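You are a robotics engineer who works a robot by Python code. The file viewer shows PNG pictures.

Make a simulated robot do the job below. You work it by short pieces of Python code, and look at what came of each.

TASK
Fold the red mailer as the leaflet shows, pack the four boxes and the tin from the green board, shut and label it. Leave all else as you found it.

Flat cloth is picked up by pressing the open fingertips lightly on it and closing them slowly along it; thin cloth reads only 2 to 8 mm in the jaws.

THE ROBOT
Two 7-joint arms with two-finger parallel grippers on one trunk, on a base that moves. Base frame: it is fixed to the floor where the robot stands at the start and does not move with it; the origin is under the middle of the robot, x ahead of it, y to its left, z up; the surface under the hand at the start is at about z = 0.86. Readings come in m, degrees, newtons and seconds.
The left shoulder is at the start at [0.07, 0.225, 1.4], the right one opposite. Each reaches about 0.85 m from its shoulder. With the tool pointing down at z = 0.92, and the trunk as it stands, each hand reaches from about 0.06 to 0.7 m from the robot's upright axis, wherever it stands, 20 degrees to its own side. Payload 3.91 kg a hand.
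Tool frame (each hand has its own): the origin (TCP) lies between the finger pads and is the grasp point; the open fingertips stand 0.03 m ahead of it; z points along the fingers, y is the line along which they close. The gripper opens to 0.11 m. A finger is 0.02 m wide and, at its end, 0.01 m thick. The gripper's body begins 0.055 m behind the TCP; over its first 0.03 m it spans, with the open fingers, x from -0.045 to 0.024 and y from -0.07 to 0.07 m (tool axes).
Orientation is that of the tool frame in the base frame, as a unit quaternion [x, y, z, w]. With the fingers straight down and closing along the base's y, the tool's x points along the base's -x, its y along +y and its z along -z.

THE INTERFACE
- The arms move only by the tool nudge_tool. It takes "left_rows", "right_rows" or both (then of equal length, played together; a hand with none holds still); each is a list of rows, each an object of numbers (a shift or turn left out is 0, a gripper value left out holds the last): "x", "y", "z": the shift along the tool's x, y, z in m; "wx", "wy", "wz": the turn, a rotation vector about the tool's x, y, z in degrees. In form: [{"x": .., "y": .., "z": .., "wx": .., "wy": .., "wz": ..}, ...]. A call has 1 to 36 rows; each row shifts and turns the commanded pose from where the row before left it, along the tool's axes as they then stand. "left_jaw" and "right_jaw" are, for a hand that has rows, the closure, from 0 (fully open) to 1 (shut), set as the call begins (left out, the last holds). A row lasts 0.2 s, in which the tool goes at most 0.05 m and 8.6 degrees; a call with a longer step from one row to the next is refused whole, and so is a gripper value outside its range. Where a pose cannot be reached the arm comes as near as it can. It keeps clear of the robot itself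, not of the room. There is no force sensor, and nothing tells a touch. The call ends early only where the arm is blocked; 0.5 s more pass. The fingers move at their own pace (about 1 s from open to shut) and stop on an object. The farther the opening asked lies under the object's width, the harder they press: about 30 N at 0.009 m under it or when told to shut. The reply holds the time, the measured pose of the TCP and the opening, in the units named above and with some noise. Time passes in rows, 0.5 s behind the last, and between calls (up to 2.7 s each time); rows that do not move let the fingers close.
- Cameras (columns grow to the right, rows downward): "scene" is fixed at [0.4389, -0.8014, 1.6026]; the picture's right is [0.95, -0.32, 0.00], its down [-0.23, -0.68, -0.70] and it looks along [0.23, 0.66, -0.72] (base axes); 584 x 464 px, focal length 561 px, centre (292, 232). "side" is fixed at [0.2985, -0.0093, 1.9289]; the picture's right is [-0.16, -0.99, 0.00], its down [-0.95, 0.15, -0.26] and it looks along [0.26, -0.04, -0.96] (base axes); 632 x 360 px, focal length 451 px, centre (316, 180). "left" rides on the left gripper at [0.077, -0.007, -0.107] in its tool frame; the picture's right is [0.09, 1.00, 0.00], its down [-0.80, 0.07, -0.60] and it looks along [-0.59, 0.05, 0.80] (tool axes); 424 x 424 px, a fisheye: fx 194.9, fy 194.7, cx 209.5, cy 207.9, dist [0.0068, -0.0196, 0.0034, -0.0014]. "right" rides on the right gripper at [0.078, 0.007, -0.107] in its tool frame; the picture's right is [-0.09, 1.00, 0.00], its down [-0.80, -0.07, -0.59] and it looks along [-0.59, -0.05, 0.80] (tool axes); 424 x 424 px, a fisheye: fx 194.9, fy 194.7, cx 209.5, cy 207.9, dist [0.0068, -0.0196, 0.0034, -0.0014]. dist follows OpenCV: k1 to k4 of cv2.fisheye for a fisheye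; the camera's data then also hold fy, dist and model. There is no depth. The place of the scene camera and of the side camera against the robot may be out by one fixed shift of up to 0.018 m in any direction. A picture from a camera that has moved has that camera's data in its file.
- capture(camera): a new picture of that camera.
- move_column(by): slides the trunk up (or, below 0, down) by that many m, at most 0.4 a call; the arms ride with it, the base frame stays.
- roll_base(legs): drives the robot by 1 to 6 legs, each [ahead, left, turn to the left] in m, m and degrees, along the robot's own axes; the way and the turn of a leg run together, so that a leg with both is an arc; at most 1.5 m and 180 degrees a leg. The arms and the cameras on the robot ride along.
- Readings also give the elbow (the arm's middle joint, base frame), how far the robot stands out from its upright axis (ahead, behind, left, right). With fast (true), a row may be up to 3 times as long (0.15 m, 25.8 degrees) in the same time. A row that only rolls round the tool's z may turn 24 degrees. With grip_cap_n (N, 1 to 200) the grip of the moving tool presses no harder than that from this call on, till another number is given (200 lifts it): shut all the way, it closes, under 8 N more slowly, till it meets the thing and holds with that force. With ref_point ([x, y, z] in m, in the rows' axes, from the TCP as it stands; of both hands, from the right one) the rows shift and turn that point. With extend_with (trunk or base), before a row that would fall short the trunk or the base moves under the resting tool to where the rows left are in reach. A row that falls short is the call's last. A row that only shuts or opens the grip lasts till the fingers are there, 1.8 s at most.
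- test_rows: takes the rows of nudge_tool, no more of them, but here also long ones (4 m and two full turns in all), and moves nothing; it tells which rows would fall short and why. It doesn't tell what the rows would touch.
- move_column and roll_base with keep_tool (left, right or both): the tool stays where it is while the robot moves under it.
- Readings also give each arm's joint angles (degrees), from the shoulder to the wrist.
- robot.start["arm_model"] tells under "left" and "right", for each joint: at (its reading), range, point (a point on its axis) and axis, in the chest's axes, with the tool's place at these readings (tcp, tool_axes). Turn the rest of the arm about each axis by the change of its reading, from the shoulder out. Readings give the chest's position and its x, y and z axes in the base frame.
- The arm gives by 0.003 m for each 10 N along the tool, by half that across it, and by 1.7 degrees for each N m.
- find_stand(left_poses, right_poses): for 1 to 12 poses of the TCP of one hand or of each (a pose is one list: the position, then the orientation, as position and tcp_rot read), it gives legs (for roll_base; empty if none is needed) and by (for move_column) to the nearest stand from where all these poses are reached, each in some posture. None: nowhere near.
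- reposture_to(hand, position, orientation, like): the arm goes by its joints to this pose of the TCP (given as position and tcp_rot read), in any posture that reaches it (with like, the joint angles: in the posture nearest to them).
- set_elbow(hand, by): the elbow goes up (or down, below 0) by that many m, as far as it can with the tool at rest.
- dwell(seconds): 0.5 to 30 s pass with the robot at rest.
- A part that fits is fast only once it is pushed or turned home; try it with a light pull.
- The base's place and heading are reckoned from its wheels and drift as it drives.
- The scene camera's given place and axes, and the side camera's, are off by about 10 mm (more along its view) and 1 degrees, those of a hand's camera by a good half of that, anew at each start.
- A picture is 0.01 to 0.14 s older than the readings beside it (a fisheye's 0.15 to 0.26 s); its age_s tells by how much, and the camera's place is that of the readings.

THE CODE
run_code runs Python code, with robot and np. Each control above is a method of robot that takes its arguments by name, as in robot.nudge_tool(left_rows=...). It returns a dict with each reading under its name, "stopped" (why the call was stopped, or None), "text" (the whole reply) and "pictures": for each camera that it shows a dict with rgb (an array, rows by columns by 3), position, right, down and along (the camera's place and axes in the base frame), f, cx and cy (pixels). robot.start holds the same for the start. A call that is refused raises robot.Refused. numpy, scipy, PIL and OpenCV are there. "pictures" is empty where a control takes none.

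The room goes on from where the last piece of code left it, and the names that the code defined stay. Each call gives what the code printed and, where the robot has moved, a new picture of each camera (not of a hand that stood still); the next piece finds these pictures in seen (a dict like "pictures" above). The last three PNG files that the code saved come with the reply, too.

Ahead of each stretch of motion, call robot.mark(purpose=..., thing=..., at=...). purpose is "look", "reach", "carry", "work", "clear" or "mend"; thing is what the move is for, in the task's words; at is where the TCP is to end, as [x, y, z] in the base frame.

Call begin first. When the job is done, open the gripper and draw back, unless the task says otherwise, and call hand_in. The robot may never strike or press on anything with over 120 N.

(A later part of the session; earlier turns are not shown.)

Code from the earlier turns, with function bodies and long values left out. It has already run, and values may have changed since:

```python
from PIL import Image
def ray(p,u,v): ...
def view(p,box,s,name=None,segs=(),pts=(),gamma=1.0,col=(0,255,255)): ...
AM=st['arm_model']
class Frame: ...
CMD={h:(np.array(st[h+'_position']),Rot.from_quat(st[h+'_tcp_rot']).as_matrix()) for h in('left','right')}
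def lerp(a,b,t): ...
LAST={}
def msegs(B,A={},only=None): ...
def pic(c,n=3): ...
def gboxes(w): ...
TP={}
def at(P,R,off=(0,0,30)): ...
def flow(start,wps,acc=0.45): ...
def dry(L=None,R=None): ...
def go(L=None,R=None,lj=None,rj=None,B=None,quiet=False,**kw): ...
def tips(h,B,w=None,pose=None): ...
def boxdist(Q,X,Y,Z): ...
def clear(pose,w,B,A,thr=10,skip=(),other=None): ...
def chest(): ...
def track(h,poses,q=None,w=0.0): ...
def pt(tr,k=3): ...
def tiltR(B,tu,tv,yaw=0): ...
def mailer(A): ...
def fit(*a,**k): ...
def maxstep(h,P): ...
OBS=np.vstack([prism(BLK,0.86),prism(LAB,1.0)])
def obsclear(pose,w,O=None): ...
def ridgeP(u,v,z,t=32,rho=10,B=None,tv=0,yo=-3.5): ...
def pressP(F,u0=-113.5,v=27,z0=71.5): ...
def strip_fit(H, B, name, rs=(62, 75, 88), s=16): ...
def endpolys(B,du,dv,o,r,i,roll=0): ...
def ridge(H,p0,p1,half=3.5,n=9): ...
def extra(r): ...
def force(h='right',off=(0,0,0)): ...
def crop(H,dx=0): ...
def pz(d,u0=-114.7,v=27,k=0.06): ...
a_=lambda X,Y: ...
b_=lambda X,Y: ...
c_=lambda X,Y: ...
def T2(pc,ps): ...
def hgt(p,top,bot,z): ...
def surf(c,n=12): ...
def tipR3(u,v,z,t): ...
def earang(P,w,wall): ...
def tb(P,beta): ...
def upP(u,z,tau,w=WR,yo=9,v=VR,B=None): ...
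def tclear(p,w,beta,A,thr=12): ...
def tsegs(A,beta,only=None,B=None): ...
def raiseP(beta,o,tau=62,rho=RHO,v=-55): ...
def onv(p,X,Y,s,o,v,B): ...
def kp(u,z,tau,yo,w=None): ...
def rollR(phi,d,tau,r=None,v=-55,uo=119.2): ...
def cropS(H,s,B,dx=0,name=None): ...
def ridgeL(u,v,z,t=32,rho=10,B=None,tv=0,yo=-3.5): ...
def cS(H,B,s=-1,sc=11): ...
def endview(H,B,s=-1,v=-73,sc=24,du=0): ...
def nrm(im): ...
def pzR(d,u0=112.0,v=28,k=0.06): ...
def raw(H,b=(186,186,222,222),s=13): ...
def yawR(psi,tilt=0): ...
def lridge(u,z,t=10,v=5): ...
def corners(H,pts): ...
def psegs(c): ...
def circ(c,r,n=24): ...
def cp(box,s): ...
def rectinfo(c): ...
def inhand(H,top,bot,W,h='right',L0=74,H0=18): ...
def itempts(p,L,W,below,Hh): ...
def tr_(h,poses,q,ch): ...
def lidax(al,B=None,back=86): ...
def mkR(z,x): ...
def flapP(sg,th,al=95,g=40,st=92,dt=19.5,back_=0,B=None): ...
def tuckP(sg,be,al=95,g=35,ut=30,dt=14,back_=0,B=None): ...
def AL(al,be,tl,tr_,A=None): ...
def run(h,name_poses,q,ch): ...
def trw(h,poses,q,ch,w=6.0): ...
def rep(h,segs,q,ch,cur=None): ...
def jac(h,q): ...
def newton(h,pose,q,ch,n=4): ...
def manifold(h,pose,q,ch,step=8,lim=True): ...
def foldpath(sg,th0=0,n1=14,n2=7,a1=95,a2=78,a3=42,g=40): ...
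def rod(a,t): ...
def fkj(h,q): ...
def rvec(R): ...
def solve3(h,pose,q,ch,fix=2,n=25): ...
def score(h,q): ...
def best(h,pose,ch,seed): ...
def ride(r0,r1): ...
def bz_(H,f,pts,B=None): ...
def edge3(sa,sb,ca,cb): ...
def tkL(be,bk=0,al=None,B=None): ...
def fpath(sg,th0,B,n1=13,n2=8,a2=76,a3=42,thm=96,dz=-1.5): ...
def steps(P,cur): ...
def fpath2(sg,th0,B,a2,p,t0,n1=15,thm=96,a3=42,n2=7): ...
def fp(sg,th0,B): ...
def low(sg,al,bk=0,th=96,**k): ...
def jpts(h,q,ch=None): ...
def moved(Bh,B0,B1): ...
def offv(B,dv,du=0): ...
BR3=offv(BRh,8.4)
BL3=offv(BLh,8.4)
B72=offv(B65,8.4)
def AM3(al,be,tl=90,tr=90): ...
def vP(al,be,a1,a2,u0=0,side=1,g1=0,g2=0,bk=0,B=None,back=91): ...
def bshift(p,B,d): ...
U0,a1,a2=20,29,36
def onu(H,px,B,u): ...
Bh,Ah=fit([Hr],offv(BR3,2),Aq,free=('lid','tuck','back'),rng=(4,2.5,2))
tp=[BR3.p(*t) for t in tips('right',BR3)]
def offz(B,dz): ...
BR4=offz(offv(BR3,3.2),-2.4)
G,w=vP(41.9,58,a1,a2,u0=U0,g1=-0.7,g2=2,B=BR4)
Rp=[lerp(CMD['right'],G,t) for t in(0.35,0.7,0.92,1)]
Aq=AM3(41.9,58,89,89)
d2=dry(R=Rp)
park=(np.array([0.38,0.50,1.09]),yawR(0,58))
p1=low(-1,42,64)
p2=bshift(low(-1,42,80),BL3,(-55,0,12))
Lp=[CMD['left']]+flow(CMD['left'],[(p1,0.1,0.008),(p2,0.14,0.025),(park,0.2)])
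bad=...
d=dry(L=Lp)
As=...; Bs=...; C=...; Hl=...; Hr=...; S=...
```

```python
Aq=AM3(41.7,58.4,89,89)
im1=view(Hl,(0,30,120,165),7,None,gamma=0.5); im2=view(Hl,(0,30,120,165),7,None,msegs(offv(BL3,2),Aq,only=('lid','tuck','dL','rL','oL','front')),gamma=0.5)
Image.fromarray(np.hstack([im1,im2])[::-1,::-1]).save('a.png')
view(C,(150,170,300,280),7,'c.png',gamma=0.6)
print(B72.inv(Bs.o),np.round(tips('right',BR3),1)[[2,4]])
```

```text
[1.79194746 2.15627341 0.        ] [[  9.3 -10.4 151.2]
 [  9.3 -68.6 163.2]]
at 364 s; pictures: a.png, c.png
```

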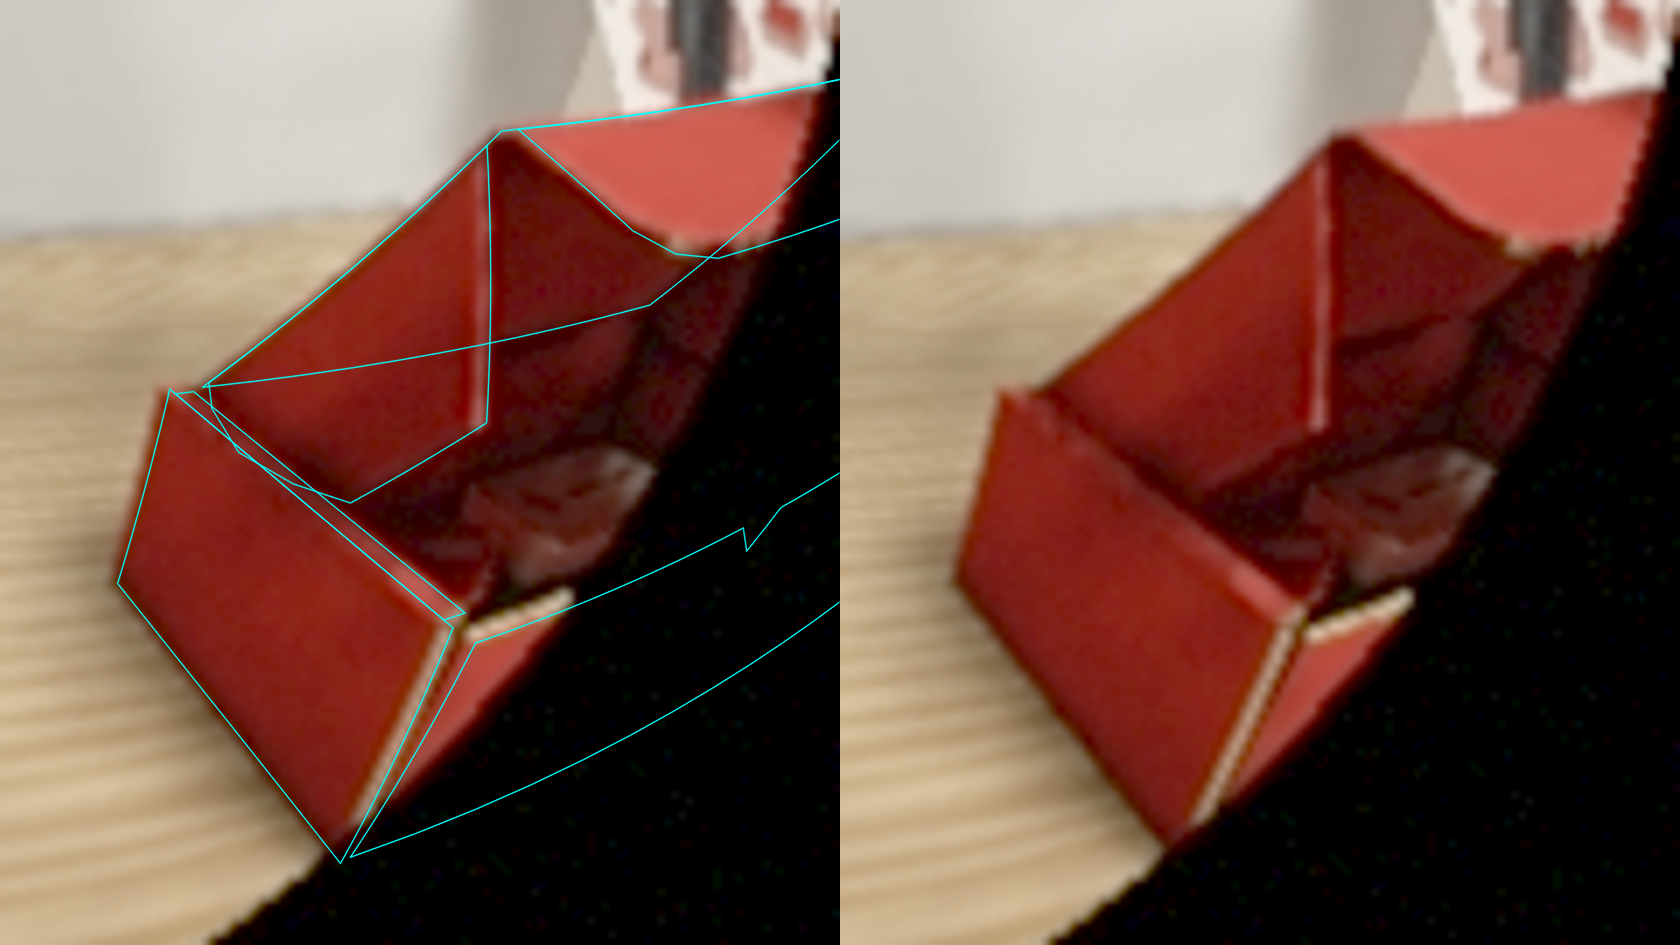

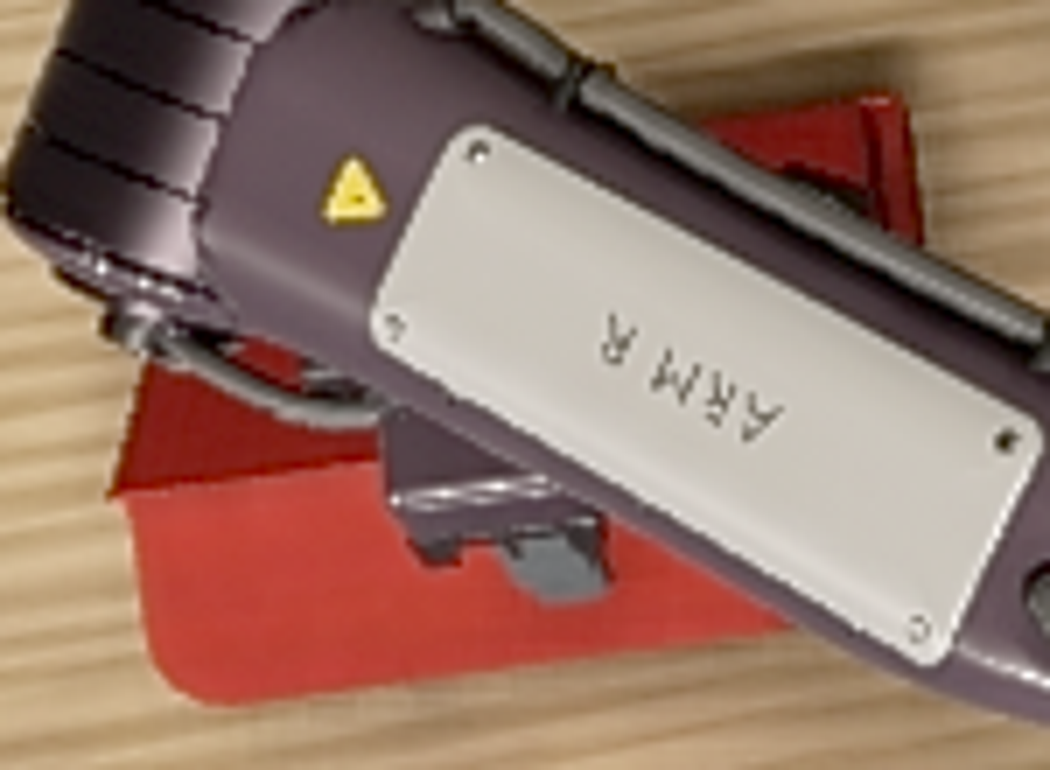

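```python
from scipy.optimize import brentq
def vW(al,be,w,a2=36,g1=0,g2=0,B=None):
    B=B or BR4
    a=brentq(lambda a:vP(al,be,a,a2,u0=U0,g1=g1,g2=g2,B=B)[1]-w,3,110); return vP(al,be,a,a2,u0=U0,g1=g1,g2=g2,B=B)[0],a
seq=[(41.3,61),(40.3,67),(39,74),(37.8,80),(37.2,83),(37,84)]
Rp=[vW(a,b,0.0593,g1=-0.5)[0] for a,b in seq]; print([round(vW(a,b,0.0593)[1]) for a,b in seq],maxstep('right',Rp))
d=dry(R=Rp); print(d)
def look3(al,be,B0=None):
    global S,Hr,Hl,Bs,As
    S=pic('scene');Hr=pic('right');Hl=pic('left')
    Bs,As=fit([S],B0 or Bs,AM3(al,be,89,89),free=('lid','tuck','back'),rng=(3,2.5,2))
    print('box off',np.round(B72.inv(Bs.o),1),'alpha',round(180-As['back']-As['lid'],1),'tips',np.round(tips('right',BR3),1)[[2,4]].tolist())
    Image.fromarray(np.hstack([view(S,(90,50,240,210),6,None,msegs(Bs,As,only=('lid','tuck','front','oR')),gamma=0.6),view(S,(90,50,240,210),6,None,gamma=0.6)])).save('b.png')
    view(Hr,(60,20,360,300),3.5,'a.png',gamma=0.6)
    Image.fromarray(view(Hl,(0,30,120,165),7,None,gamma=0.5)[::-1,::-1]).save('c.png')
if d.startswith('every'):
    robot.mark(purpose='work',thing='red mailer tuck',at=[float(x) for x in Rp[-1][0]])
    r=go(R=Rp,B=BR3); look3(37,84)
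```

```text
[31, 33, 36, 39, 40, 41] (np.float64(0.006), np.float64(3.2))
every row is in reach
left pos [0.3799 0.4972 1.0936] ('box', [-340.8, -130.6, 232.6]) err [2.8 0.  3.6] rot [ 0.1 -0.   0.1] w 0.0301 q [1.0, 100.9, -54.9, 132.5, 27.3, -33.7, 81.5]
right pos [0.4552 0.1339 1.0257] ('box', [19.2, -40.8, 164.7]) err [-0.8 -2.4  2.6] rot [-0.2 -0.  -0.1] w 0.0591 q [92.3, 8.0, -113.9, 75.6, -67.1, 6.8, 70.5]
t 366.1 chest [-0.0544, 0.1585, 1.3925] base [-0.0637, 0.155, -0.6]
fit [497.42 152.78  -1.72] {'lid': np.float64(53.3), 'tuck': np.float64(81.6), 'back': np.float64(90.6)} n [312] med 0.41
box off [2.  1.6 0. ] alpha 36.0 tips [[9.3, -10.8, 135.2], [9.2, -69.8, 134.2]]
at 366 s; pictures: scene, right, side, b.png, a.png, c.png
```

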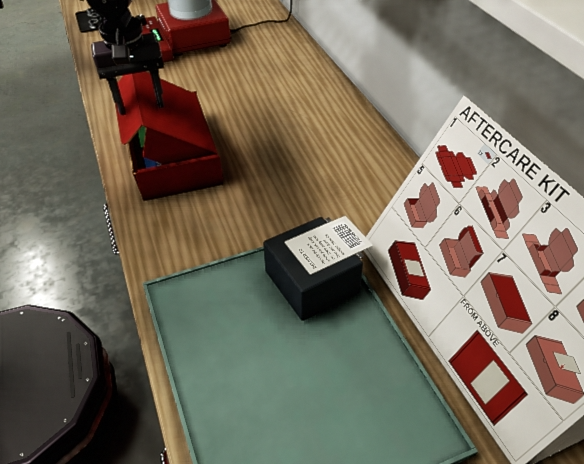

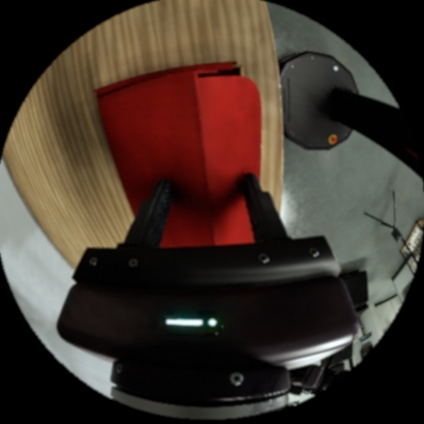

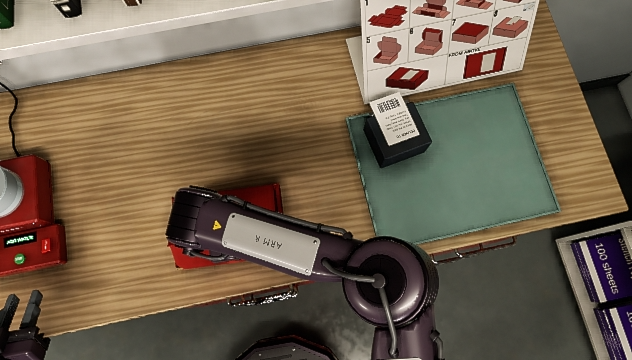

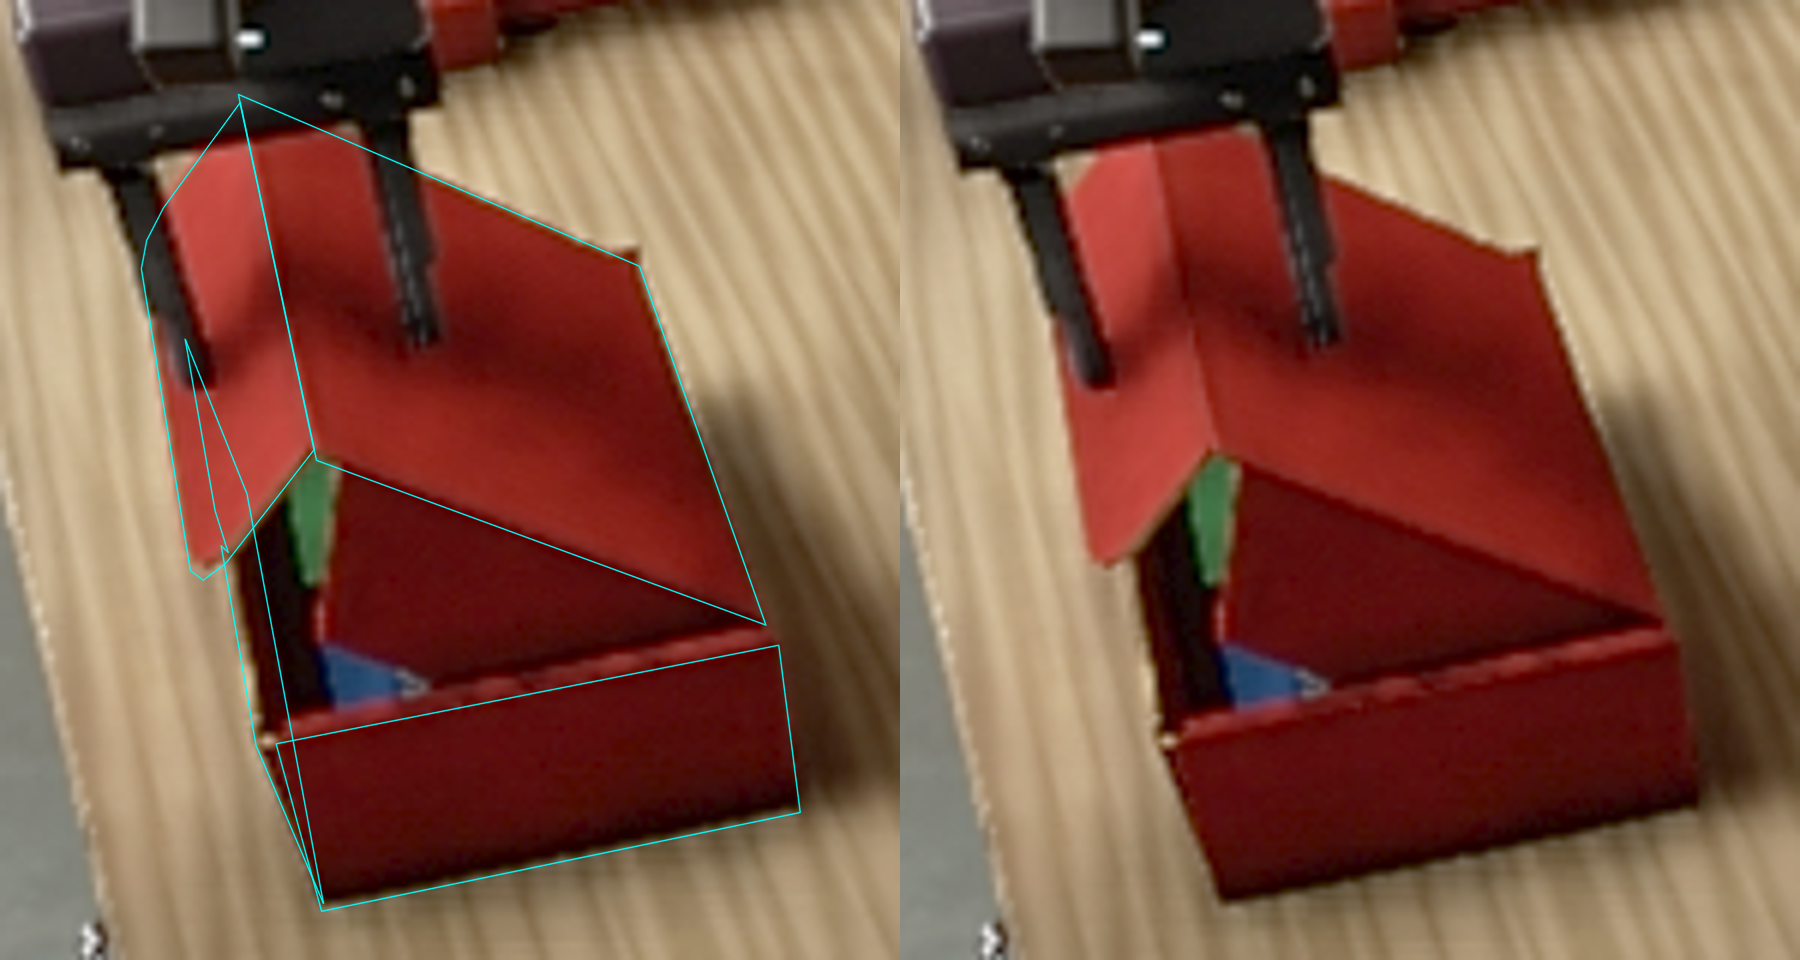

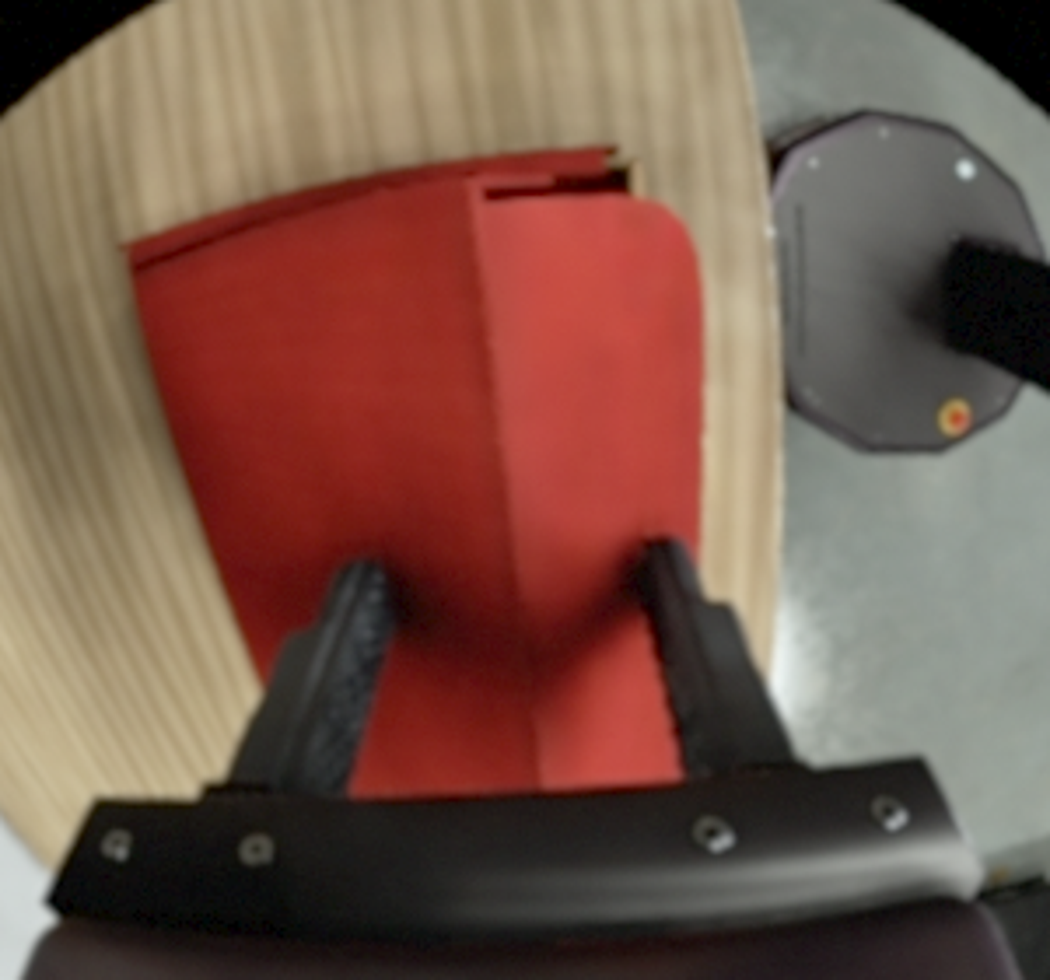

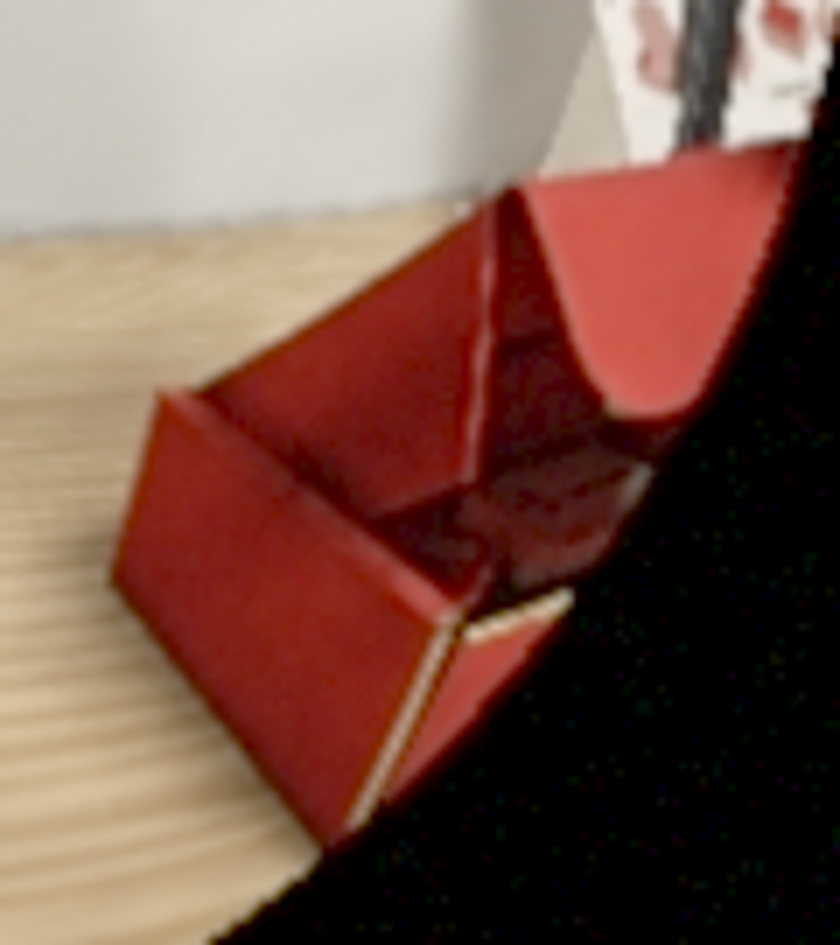

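```python
seq=[(35.6,87),(34.3,93),(32.6,100),(30.8,106),(29.4,110),(28.8,111.5)]
W2=0.050
Rp=[vW(a,b,W2+0.004*(i==0),a2=34.5,g1=-0.5)[0] for i,(a,b) in enumerate(seq)]; print([round(vW(a,b,W2,a2=34.5)[1]) for a,b in seq],maxstep('right',Rp))
d=dry(R=Rp); print(d)
if d.startswith('every'):
    robot.mark(purpose='work',thing='red mailer tuck',at=[float(x) for x in Rp[-1][0]])
    r=go(R=Rp,rj=1-W2/0.11,B=BR3); look3(28.5,109)
```

```text
[32, 35, 39, 44, 47, 48] (np.float64(0.006), np.float64(5.7))
every row is in reach
left pos [0.379  0.4984 1.0925] ('box', [-341.9, -131.6, 231.5]) err [ 1.6 -0.9  2.5] rot [-0.   0.   0.1] w 0.0301 q [0.9, 100.8, -54.9, 132.4, 27.2, -33.7, 81.4]
right pos [0.4513 0.1339 1.004 ] ('box', [19.4, -44.7, 143.0]) err [-0.6 -2.7  3.2] rot [-0.  -0.1  0.1] w 0.0505 q [90.8, 10.4, -116.2, 85.3, -61.0, -10.4, 76.7]
t 367.5 chest [-0.056, 0.1594, 1.3926] base [-0.0637, 0.155, -0.5]
fit [502.07 152.91  -0.94] {'lid': np.float64(71.1), 'tuck': np.float64(83.1), 'back': np.float64(83.6)} n [254] med 0.28
box off [1.7 6.3 0. ] alpha 25.3 tips [[9.4, -13.2, 119.7], [9.5, -62.3, 107.9]]
at 368 s; pictures: scene, right, side, b.png, a.png, c.png
```

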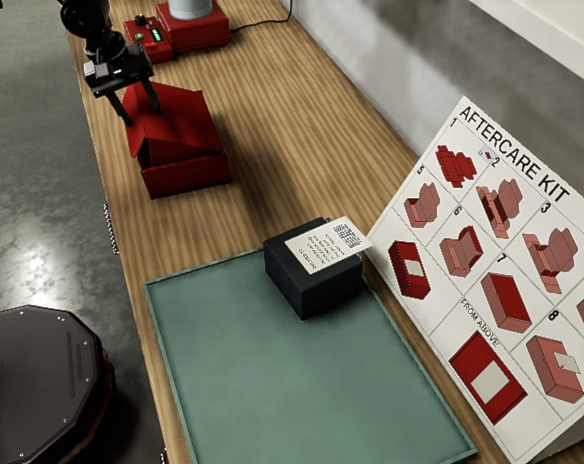

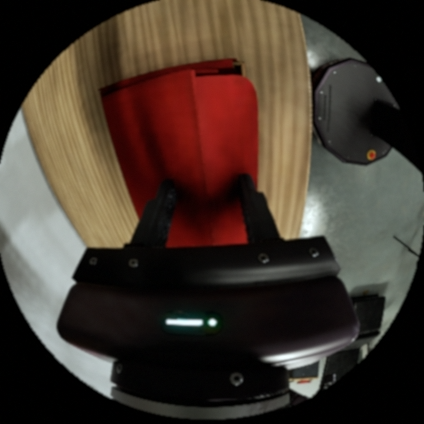

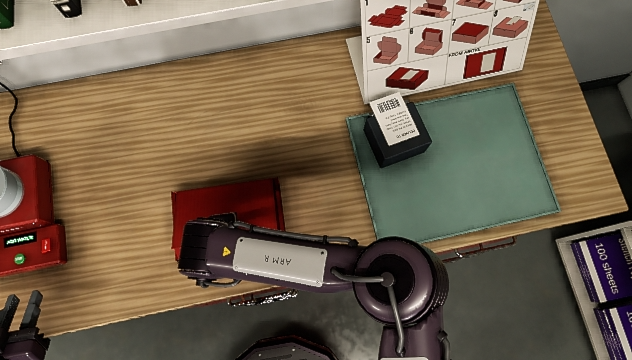

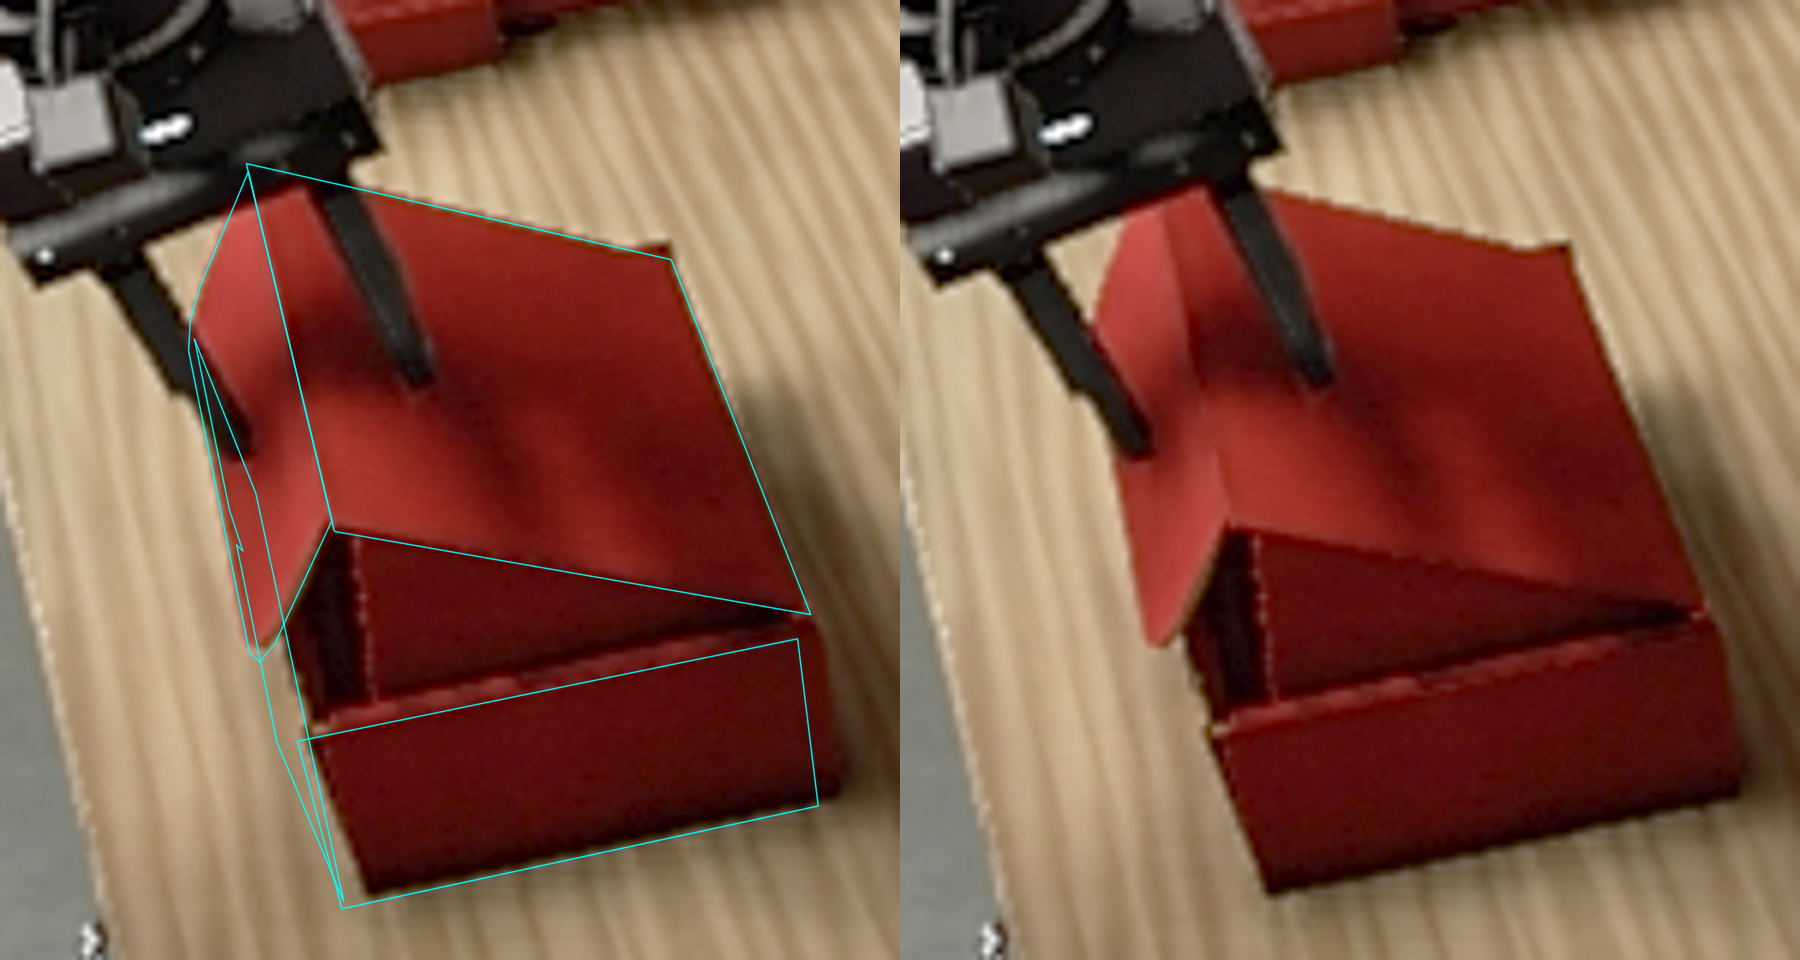

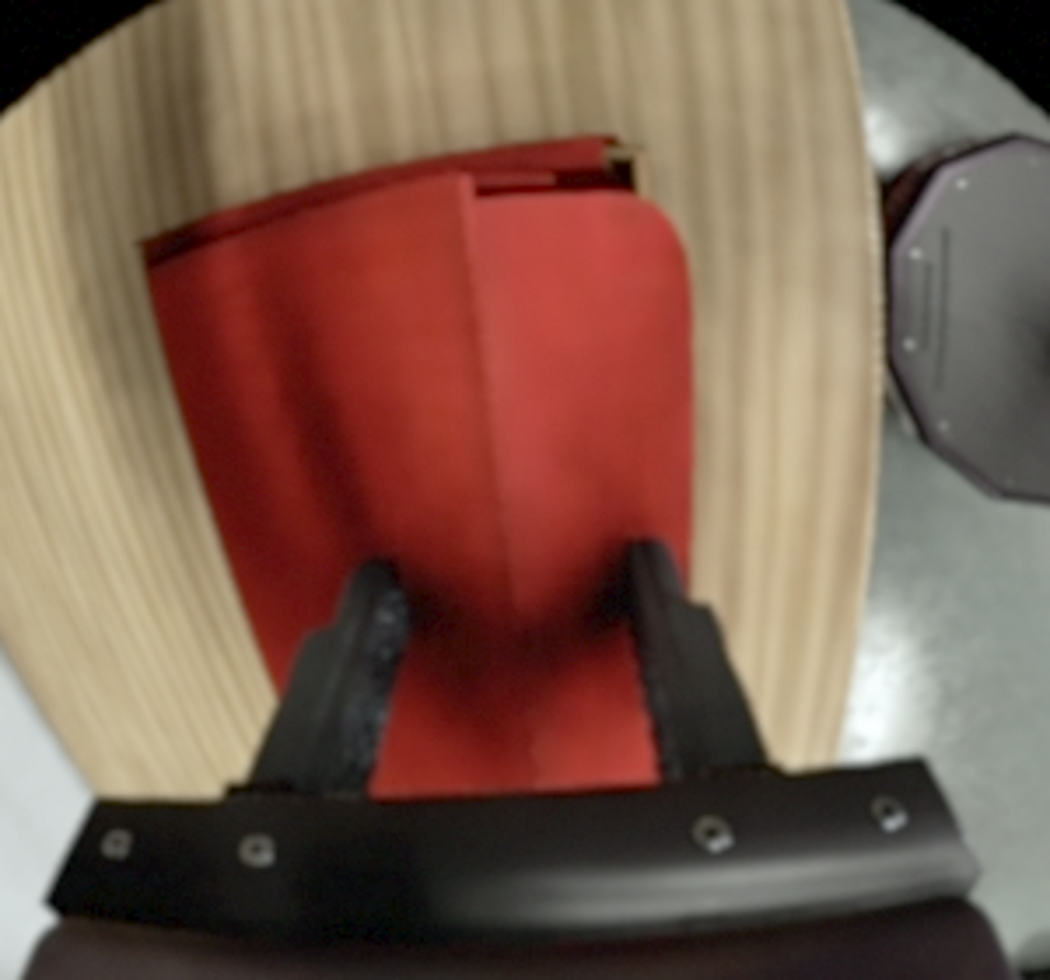

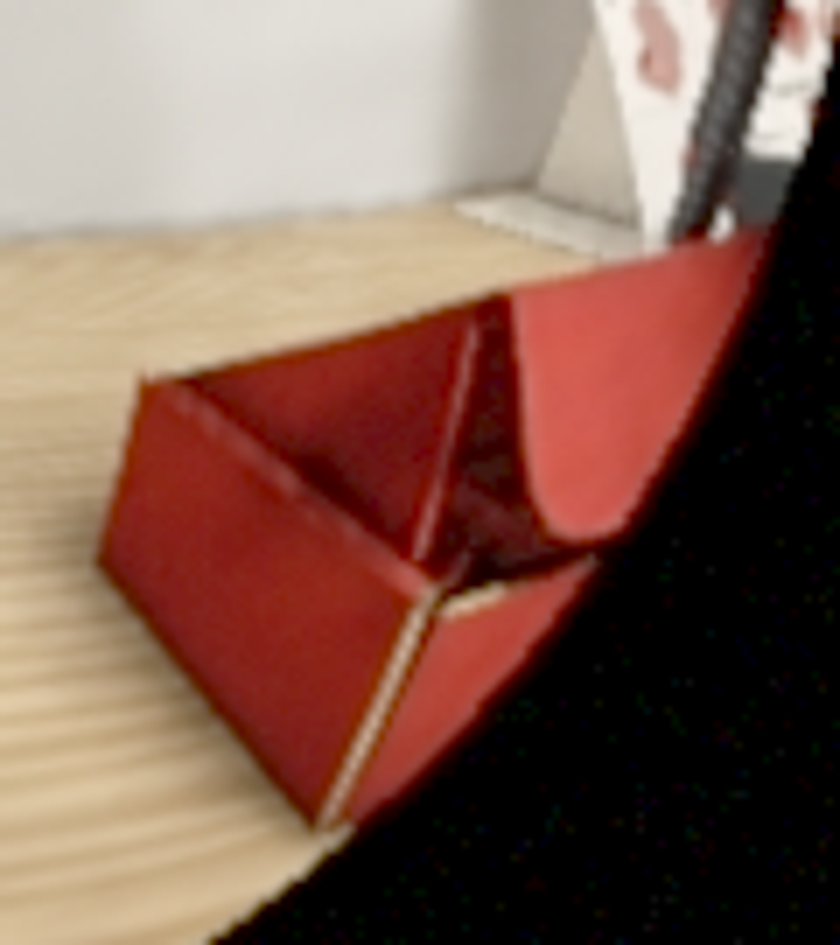

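```python
C=pic('side')
B73,A73=fit([S,C],offv(B72,15),{**AM3(25.3,83,89,89),'back':90,'lid':64.7},free=('lid','tuck','back'),rng=(2.5,2,2))
print('box off',np.round(B72.inv(B73.o),1),'alpha',round(180-A73['back']-A73['lid'],1))
B73s,A73s=fit([S],offv(B72,15),{**AM3(25.3,83,89,89),'back':90,'lid':64.7},free=('lid','tuck','back'),rng=(2.5,2,2))
print('box off',np.round(B72.inv(B73s.o),1),'alpha',round(180-A73s['back']-A73s['lid'],1))
BR5=moved(BR3,B72,B73s); BL5=moved(BL3,B72,B73s)
M=mailer(A73s); print(np.round(M['lid'][[1,2]],1).tolist(),np.round(M['tuck'][4],1),np.round(tips('right',BR5),1)[[0,2,4,6]].tolist())
view(S,(90,50,240,210),6,'b.png',msegs(B73s,A73s,only=('lid','tuck','front','oR')),gamma=0.6)
view(Hr,(60,20,360,300),3.5,'a.png',msegs(BR5,A73s,only=('lid','tuck','front','rR')),gamma=0.6)
Image.fromarray(view(Hl,(0,30,120,165),7,None,msegs(BL5,A73s,only=('lid','tuck','front','oL')),gamma=0.5)[::-1,::-1]).save('c.png')
print({k:np.round(np.array([v.min(0),v.max(0)]),2).tolist() for k,v in OBS.items()} if isinstance(OBS,dict) else (OBS.min(0),OBS.max(0)))
```

```text
fit [510.77 153.29  -1.32] {'lid': np.float64(64.6), 'tuck': np.float64(82.9), 'back': np.float64(90.6)} n [294, 281] med 0.67
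box off [ 1.  14.9  0. ] alpha 24.8
fit [510.59 152.47  -1.28] {'lid': np.float64(64.2), 'tuck': np.float64(83.3), 'back': np.float64(90.8)} n [295] med 0.29
box off [ 1.8 14.8  0. ] alpha 25.0
[[107.5, 75.1, 69.0], [107.5, -60.9, 132.4]] [ 86.  -93.5  79.6] [[7.3, -19.3, 121.8], [7.1, -28.1, 119.7], [6.4, -77.2, 107.9], [6.2, -85.9, 105.8]]
(array([ 0.58266547, -0.32569649,  0.86      ]), array([ 0.73867101, -0.18956983,  0.9463099 ]))
at 368 s; pictures: b.png, a.png, c.png
```

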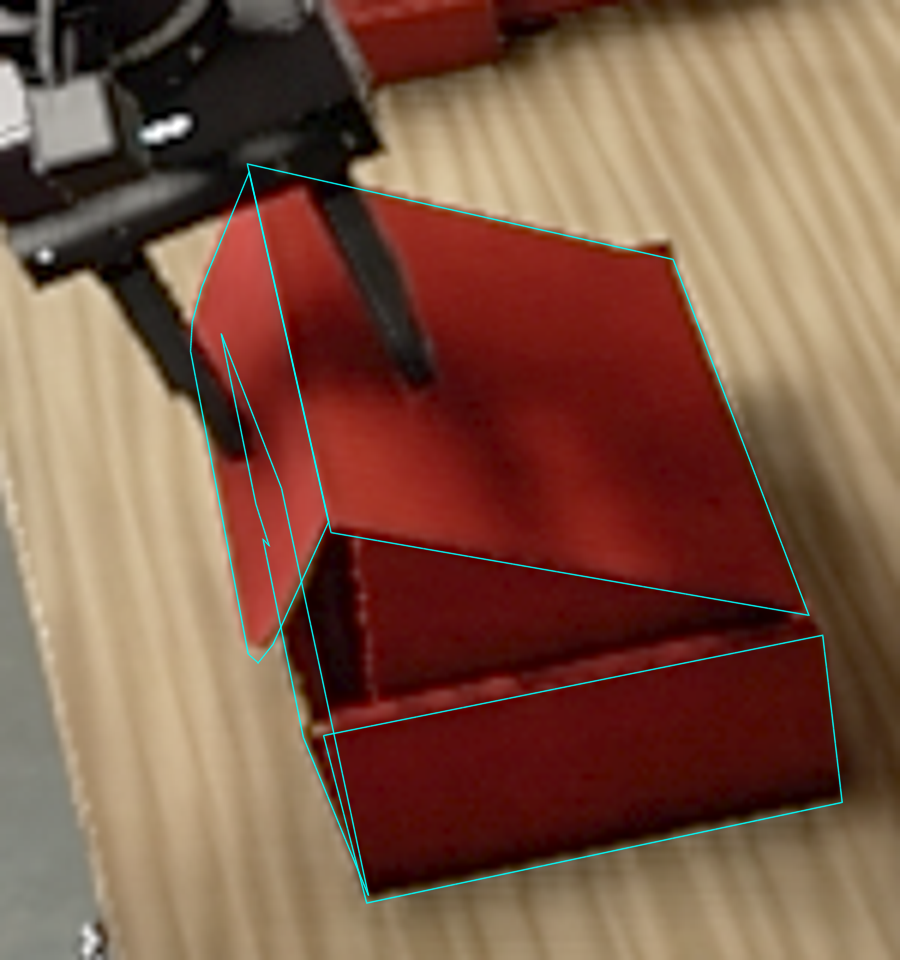

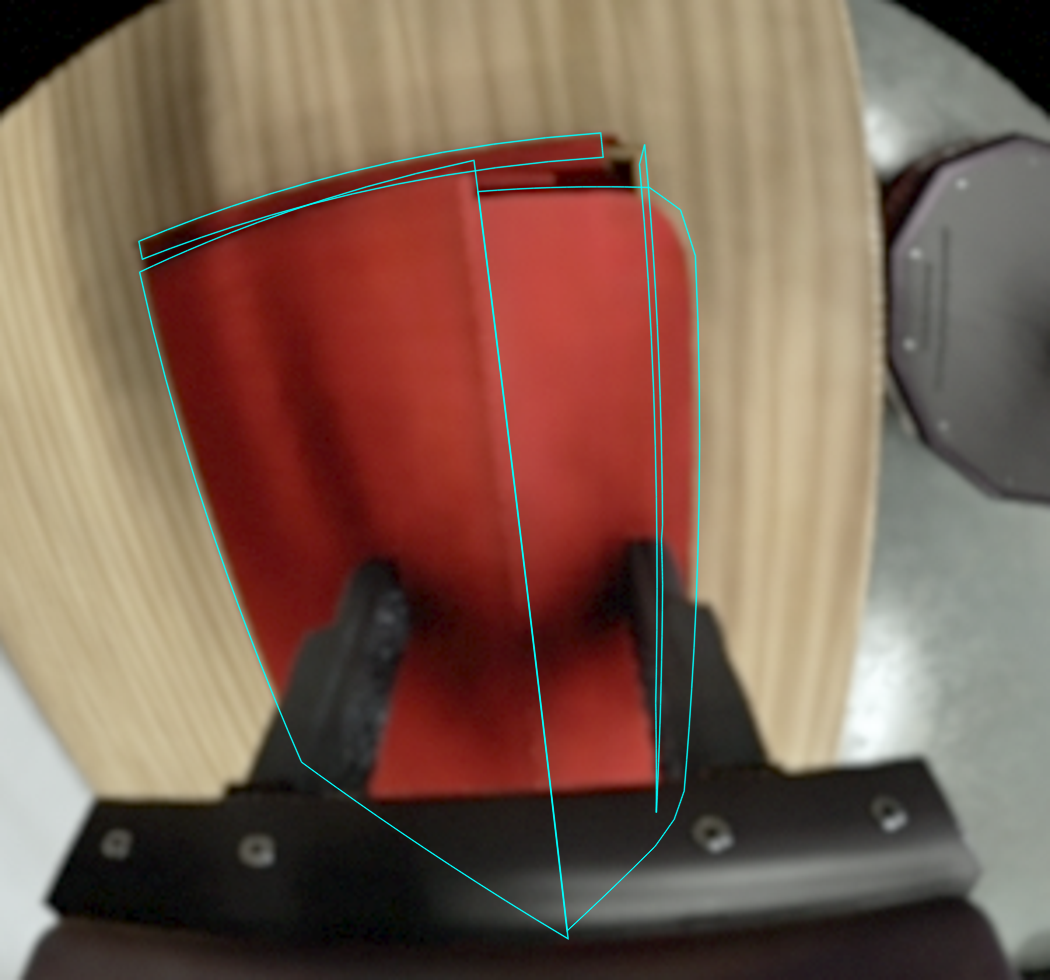

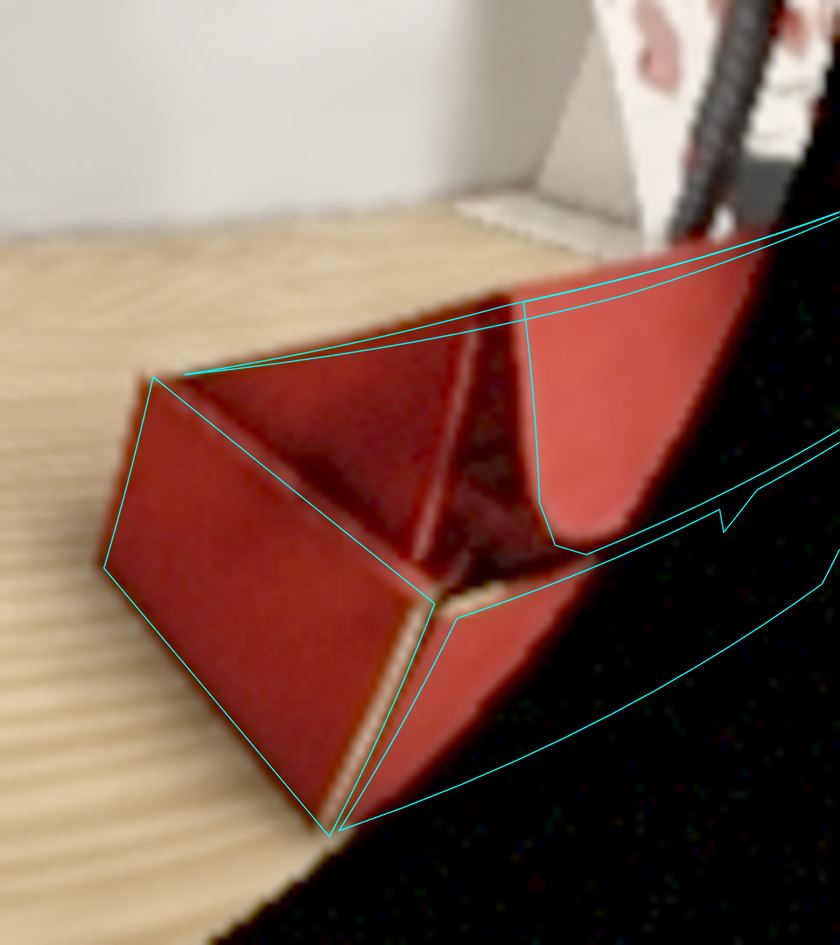

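```python
ql=np.array(LAST['r']['left_joint angles']); ch=chest()
hv=np.array([BL5.p(u,76.6,z) for u in np.arange(-114,115,2.) for z in np.arange(20,71.1,2.)])
def backP(u,tu,tv,yaw,zt=48,gap=0,w=0.0):
    R=tiltR(BL5,tu,tv,yaw)
    def dist(v):
        P=at(BL5.p(u,v,zt),R); Q=(hv-P[0])@R*1000
        return min(boxdist(Q,X,Y,Z).min() for n,X,Y,Z in gboxes(w))
    v=150.
    while dist(v)>gap+0.3: v-=max(0.2,0.6*(dist(v)-gap))
    return at(BL5.p(u,v,zt),R)
res=[]
for u in(0,-25):
  for tu,tv in((25,15),(35,15),(45,15),(25,25),(35,25),(45,25),(15,30),(25,35)):
    for yaw in(-60,-30,0,30):
        P=backP(u,tu,tv,yaw); Pg=bshift(P,BL5,(0,8,0))
        t=tr_('left',[lerp(CMD['left'],Pg,s) for s in np.linspace(0.1,1,7)],ql,ch); q,e,er=t[-1]
        c=clear(bshift(P,BL5,(0,1,0)),0.0,BL5,A73s,thr=25,other=(TP['right'],0.05))
        c={k:v for k,v in c.items() if not(k.split('/')[0] in('tip','fing') and k.split('/')[1] in('back','lid','eBL','dL','eBR'))}
        if e<0.5 and er<0.5: res.append((round(score('left',q)),u,tu,tv,yaw,np.round(BL5.inv(P[0])).tolist(),np.round(q).astype(int).tolist(),min(c.items(),key=lambda t:t[1]) if c else None))
for x in sorted(res,key=lambda t:-t[0])[:30]: print(x)
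print(np.array(AM['left']['range']).tolist())
```

```text
(36, -25, 25, 35, 0, [-37.0, 92.0, 70.0], [49, 15, -66, 51, -27, -16, 90], ('cam/lid', -10.2))
(34, 0, 25, 35, 0, [-12.0, 92.0, 70.0], [49, 12, -67, 49, -26, -17, 90], ('cam/lid', -10.0))
(34, -25, 25, 35, -30, [-37.0, 95.0, 70.0], [50, 14, -66, 49, -27, -15, 60], ('cam/dL', -16.9))
(33, -25, 15, 30, 0, [-32.0, 88.0, 73.0], [51, 10, -62, 48, -34, -29, 88], ('cam/lid', -17.2))
(33, -25, 25, 35, -60, [-37.0, 98.0, 70.0], [51, 14, -69, 48, -26, -14, 32], ('body/lid', -9.2))
(32, 0, 25, 35, -30, [-12.0, 95.0, 70.0], [50, 11, -68, 47, -26, -16, 61], ('cam/lid', -8.2))
(31, 0, 25, 35, -60, [-12.0, 98.0, 70.0], [51, 11, -69, 46, -26, -15, 31], ('cam/lid', -11.7))
(31, -25, 15, 30, -30, [-32.0, 92.0, 73.0], [54, 10, -67, 46, -35, -26, 62], ('cam/lid', -15.7))
(30, 0, 15, 30, 0, [-7.0, 88.0, 73.0], [53, 7, -66, 45, -34, -28, 91], ('cam/lid', -17.1))
(30, -25, 15, 30, -60, [-32.0, 95.0, 73.0], [54, 9, -68, 45, -35, -25, 33], ('body/lid', -3.8))
(30, -25, 15, 30, 30, [-32.0, 94.0, 73.0], [51, 9, -60, 45, -34, -29, 116], ('cam/oth_fing4', -6.1))
(28, 0, 15, 30, -30, [-7.0, 92.0, 73.0], [53, 6, -65, 43, -33, -28, 60], ('cam/lid', -14.8))
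(28, 0, 15, 30, 30, [-7.0, 93.0, 73.0], [51, 5, -59, 43, -33, -31, 114], ('cam/oth_fing4', -17.9))
(27, 0, 15, 30, -60, [-7.0, 95.0, 73.0], [54, 5, -67, 42, -34, -27, 31], ('wrist2/oth_body6', -10.3))
(26, -25, 25, 25, 0, [-37.0, 88.0, 72.0], [56, 11, -67, 41, -40, -11, 95], ('cam/lid', -13.3))
(24, -25, 25, 25, -30, [-37.0, 92.0, 72.0], [57, 10, -69, 39, -40, -10, 65], ('cam/dL', -11.7))
(23, 0, 25, 25, 0, [-12.0, 88.0, 72.0], [57, 7, -69, 38, -39, -11, 96], ('cam/lid', -12.5))
(23, -25, 25, 25, -60, [-37.0, 95.0, 72.0], [58, 9, -71, 38, -39, -8, 37], ('body/lid', 0.2))
(22, -25, 25, 25, 30, [-37.0, 94.0, 72.0], [55, 9, -62, 37, -41, -13, 119], ('body/lid', -5.5))
(21, 0, 25, 25, -30, [-12.0, 92.0, 72.0], [56, 6, -67, 36, -39, -12, 64], ('cam/lid', -14.3))
(20, 0, 25, 25, -60, [-12.0, 94.0, 72.0], [58, 6, -72, 35, -38, -9, 37], ('body/lid', -1.2))
(20, 0, 25, 25, 30, [-12.0, 93.0, 72.0], [55, 5, -63, 35, -40, -13, 120], ('body/lid', -5.5))
(20, -25, 35, 25, -30, [-42.0, 93.0, 70.0], [57, 11, -73, 35, -37, 6, 67], ('cam/dL', -4.5))
(18, 0, 35, 25, -30, [-17.0, 93.0, 70.0], [57, 8, -71, 33, -36, 4, 66], ('cam/dL', -19.2))
(18, -25, 35, 25, -60, [-42.0, 96.0, 70.0], [58, 10, -74, 33, -36, 7, 37], ('body/lid', -2.7))
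(16, 0, 35, 25, -60, [-17.0, 96.0, 70.0], [58, 7, -74, 31, -35, 6, 38], ('body/lid', -3.2))
(13, -25, 25, 35, 30, [-37.0, 133.0, 70.0], [56, 4, -67, 28, -28, -7, 116], ('cam/lid', -3.4))
(10, -25, 45, 25, -30, [-46.0, 95.0, 67.0], [58, 9, -78, 25, -32, 24, 69], ('cam/oL', 1.2))
(9, 0, 45, 25, -30, [-21.0, 95.0, 67.0], [58, 6, -81, 24, -30, 24, 73], ('cam/dL', -12.5))
(9, 0, 25, 35, 30, [-12.0, 133.0, 70.0], [57, 0, -68, 24, -27, -6, 117], ('cam/lid', -4.4))
[[-66.0, 170.0], [-23.0, 147.0], [-147.0, 147.0], [2.0, 144.0], [-84.0, 84.0], [-115.0, 115.0], [-172.0, 172.0]]
at 368 s; pictures: none, as the robot has not moved
```

```python
res=[]
for u in(-20,-50):
  for tu,tv in((15,20),(25,20),(15,28),(25,28),(35,28),(25,35),(35,35)):
    for yaw in(-90,-120,-150,-175):
        P=backP(u,tu,tv,yaw,zt=54); Pg=bshift(P,BL5,(0,8,0))
        t=tr_('left',[lerp(CMD['left'],Pg,s) for s in np.linspace(0.1,1,9)],ql,ch); q,e,er=t[-1]
        c=clear(bshift(P,BL5,(0,1,0)),0.0,BL5,A73s,thr=30,other=(TP['right'],0.05))
        c={k:v for k,v in c.items() if not(k.split('/')[0] in('tip','fing') and k.split('/')[1] in('back','lid','eBL','dL','eBR'))}
        m=min(c.items(),key=lambda t:t[1]) if c else (None,99)
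        if e<0.5 and er<0.5 and m[1]>8: res.append((round(score('left',q)),u,tu,tv,yaw,np.round(BL5.inv(P[0])).tolist(),np.round(q).astype(int).tolist(),m))
for x in sorted(res,key=lambda t:-t[0])[:30]: print(x)
```

```text
(36, -50, 15, 28, -175, [-57.0, 85.0, 80.0], [63, 15, -88, 51, -37, -15, -63], ('body/lid', 15.6))
(36, -50, 25, 28, -175, [-62.0, 87.0, 78.0], [63, 19, -89, 51, -31, -3, -63], ('box/dL', 9.3))
(26, -50, 25, 20, -175, [-62.0, 86.0, 79.0], [67, 13, -93, 41, -39, 6, -60], ('body/lid', 19.6))
(24, -50, 15, 20, -175, [-58.0, 85.0, 81.0], [68, 9, -90, 39, -45, -6, -61], ('body/lid', 24.7))
(23, -20, 25, 20, -175, [-32.0, 86.0, 79.0], [67, 9, -94, 38, -39, 5, -58], ('body/lid', 8.2))
(21, -50, 15, 20, -150, [-58.0, 89.0, 81.0], [66, 7, -85, 36, -47, -8, -41], ('body/lid', 9.9))
(16, -20, 15, 20, -150, [-28.0, 89.0, 81.0], [66, 2, -86, 31, -46, -8, -41], ('body/lid', 10.0))
at 368 s; pictures: none, as the robot has not moved
```

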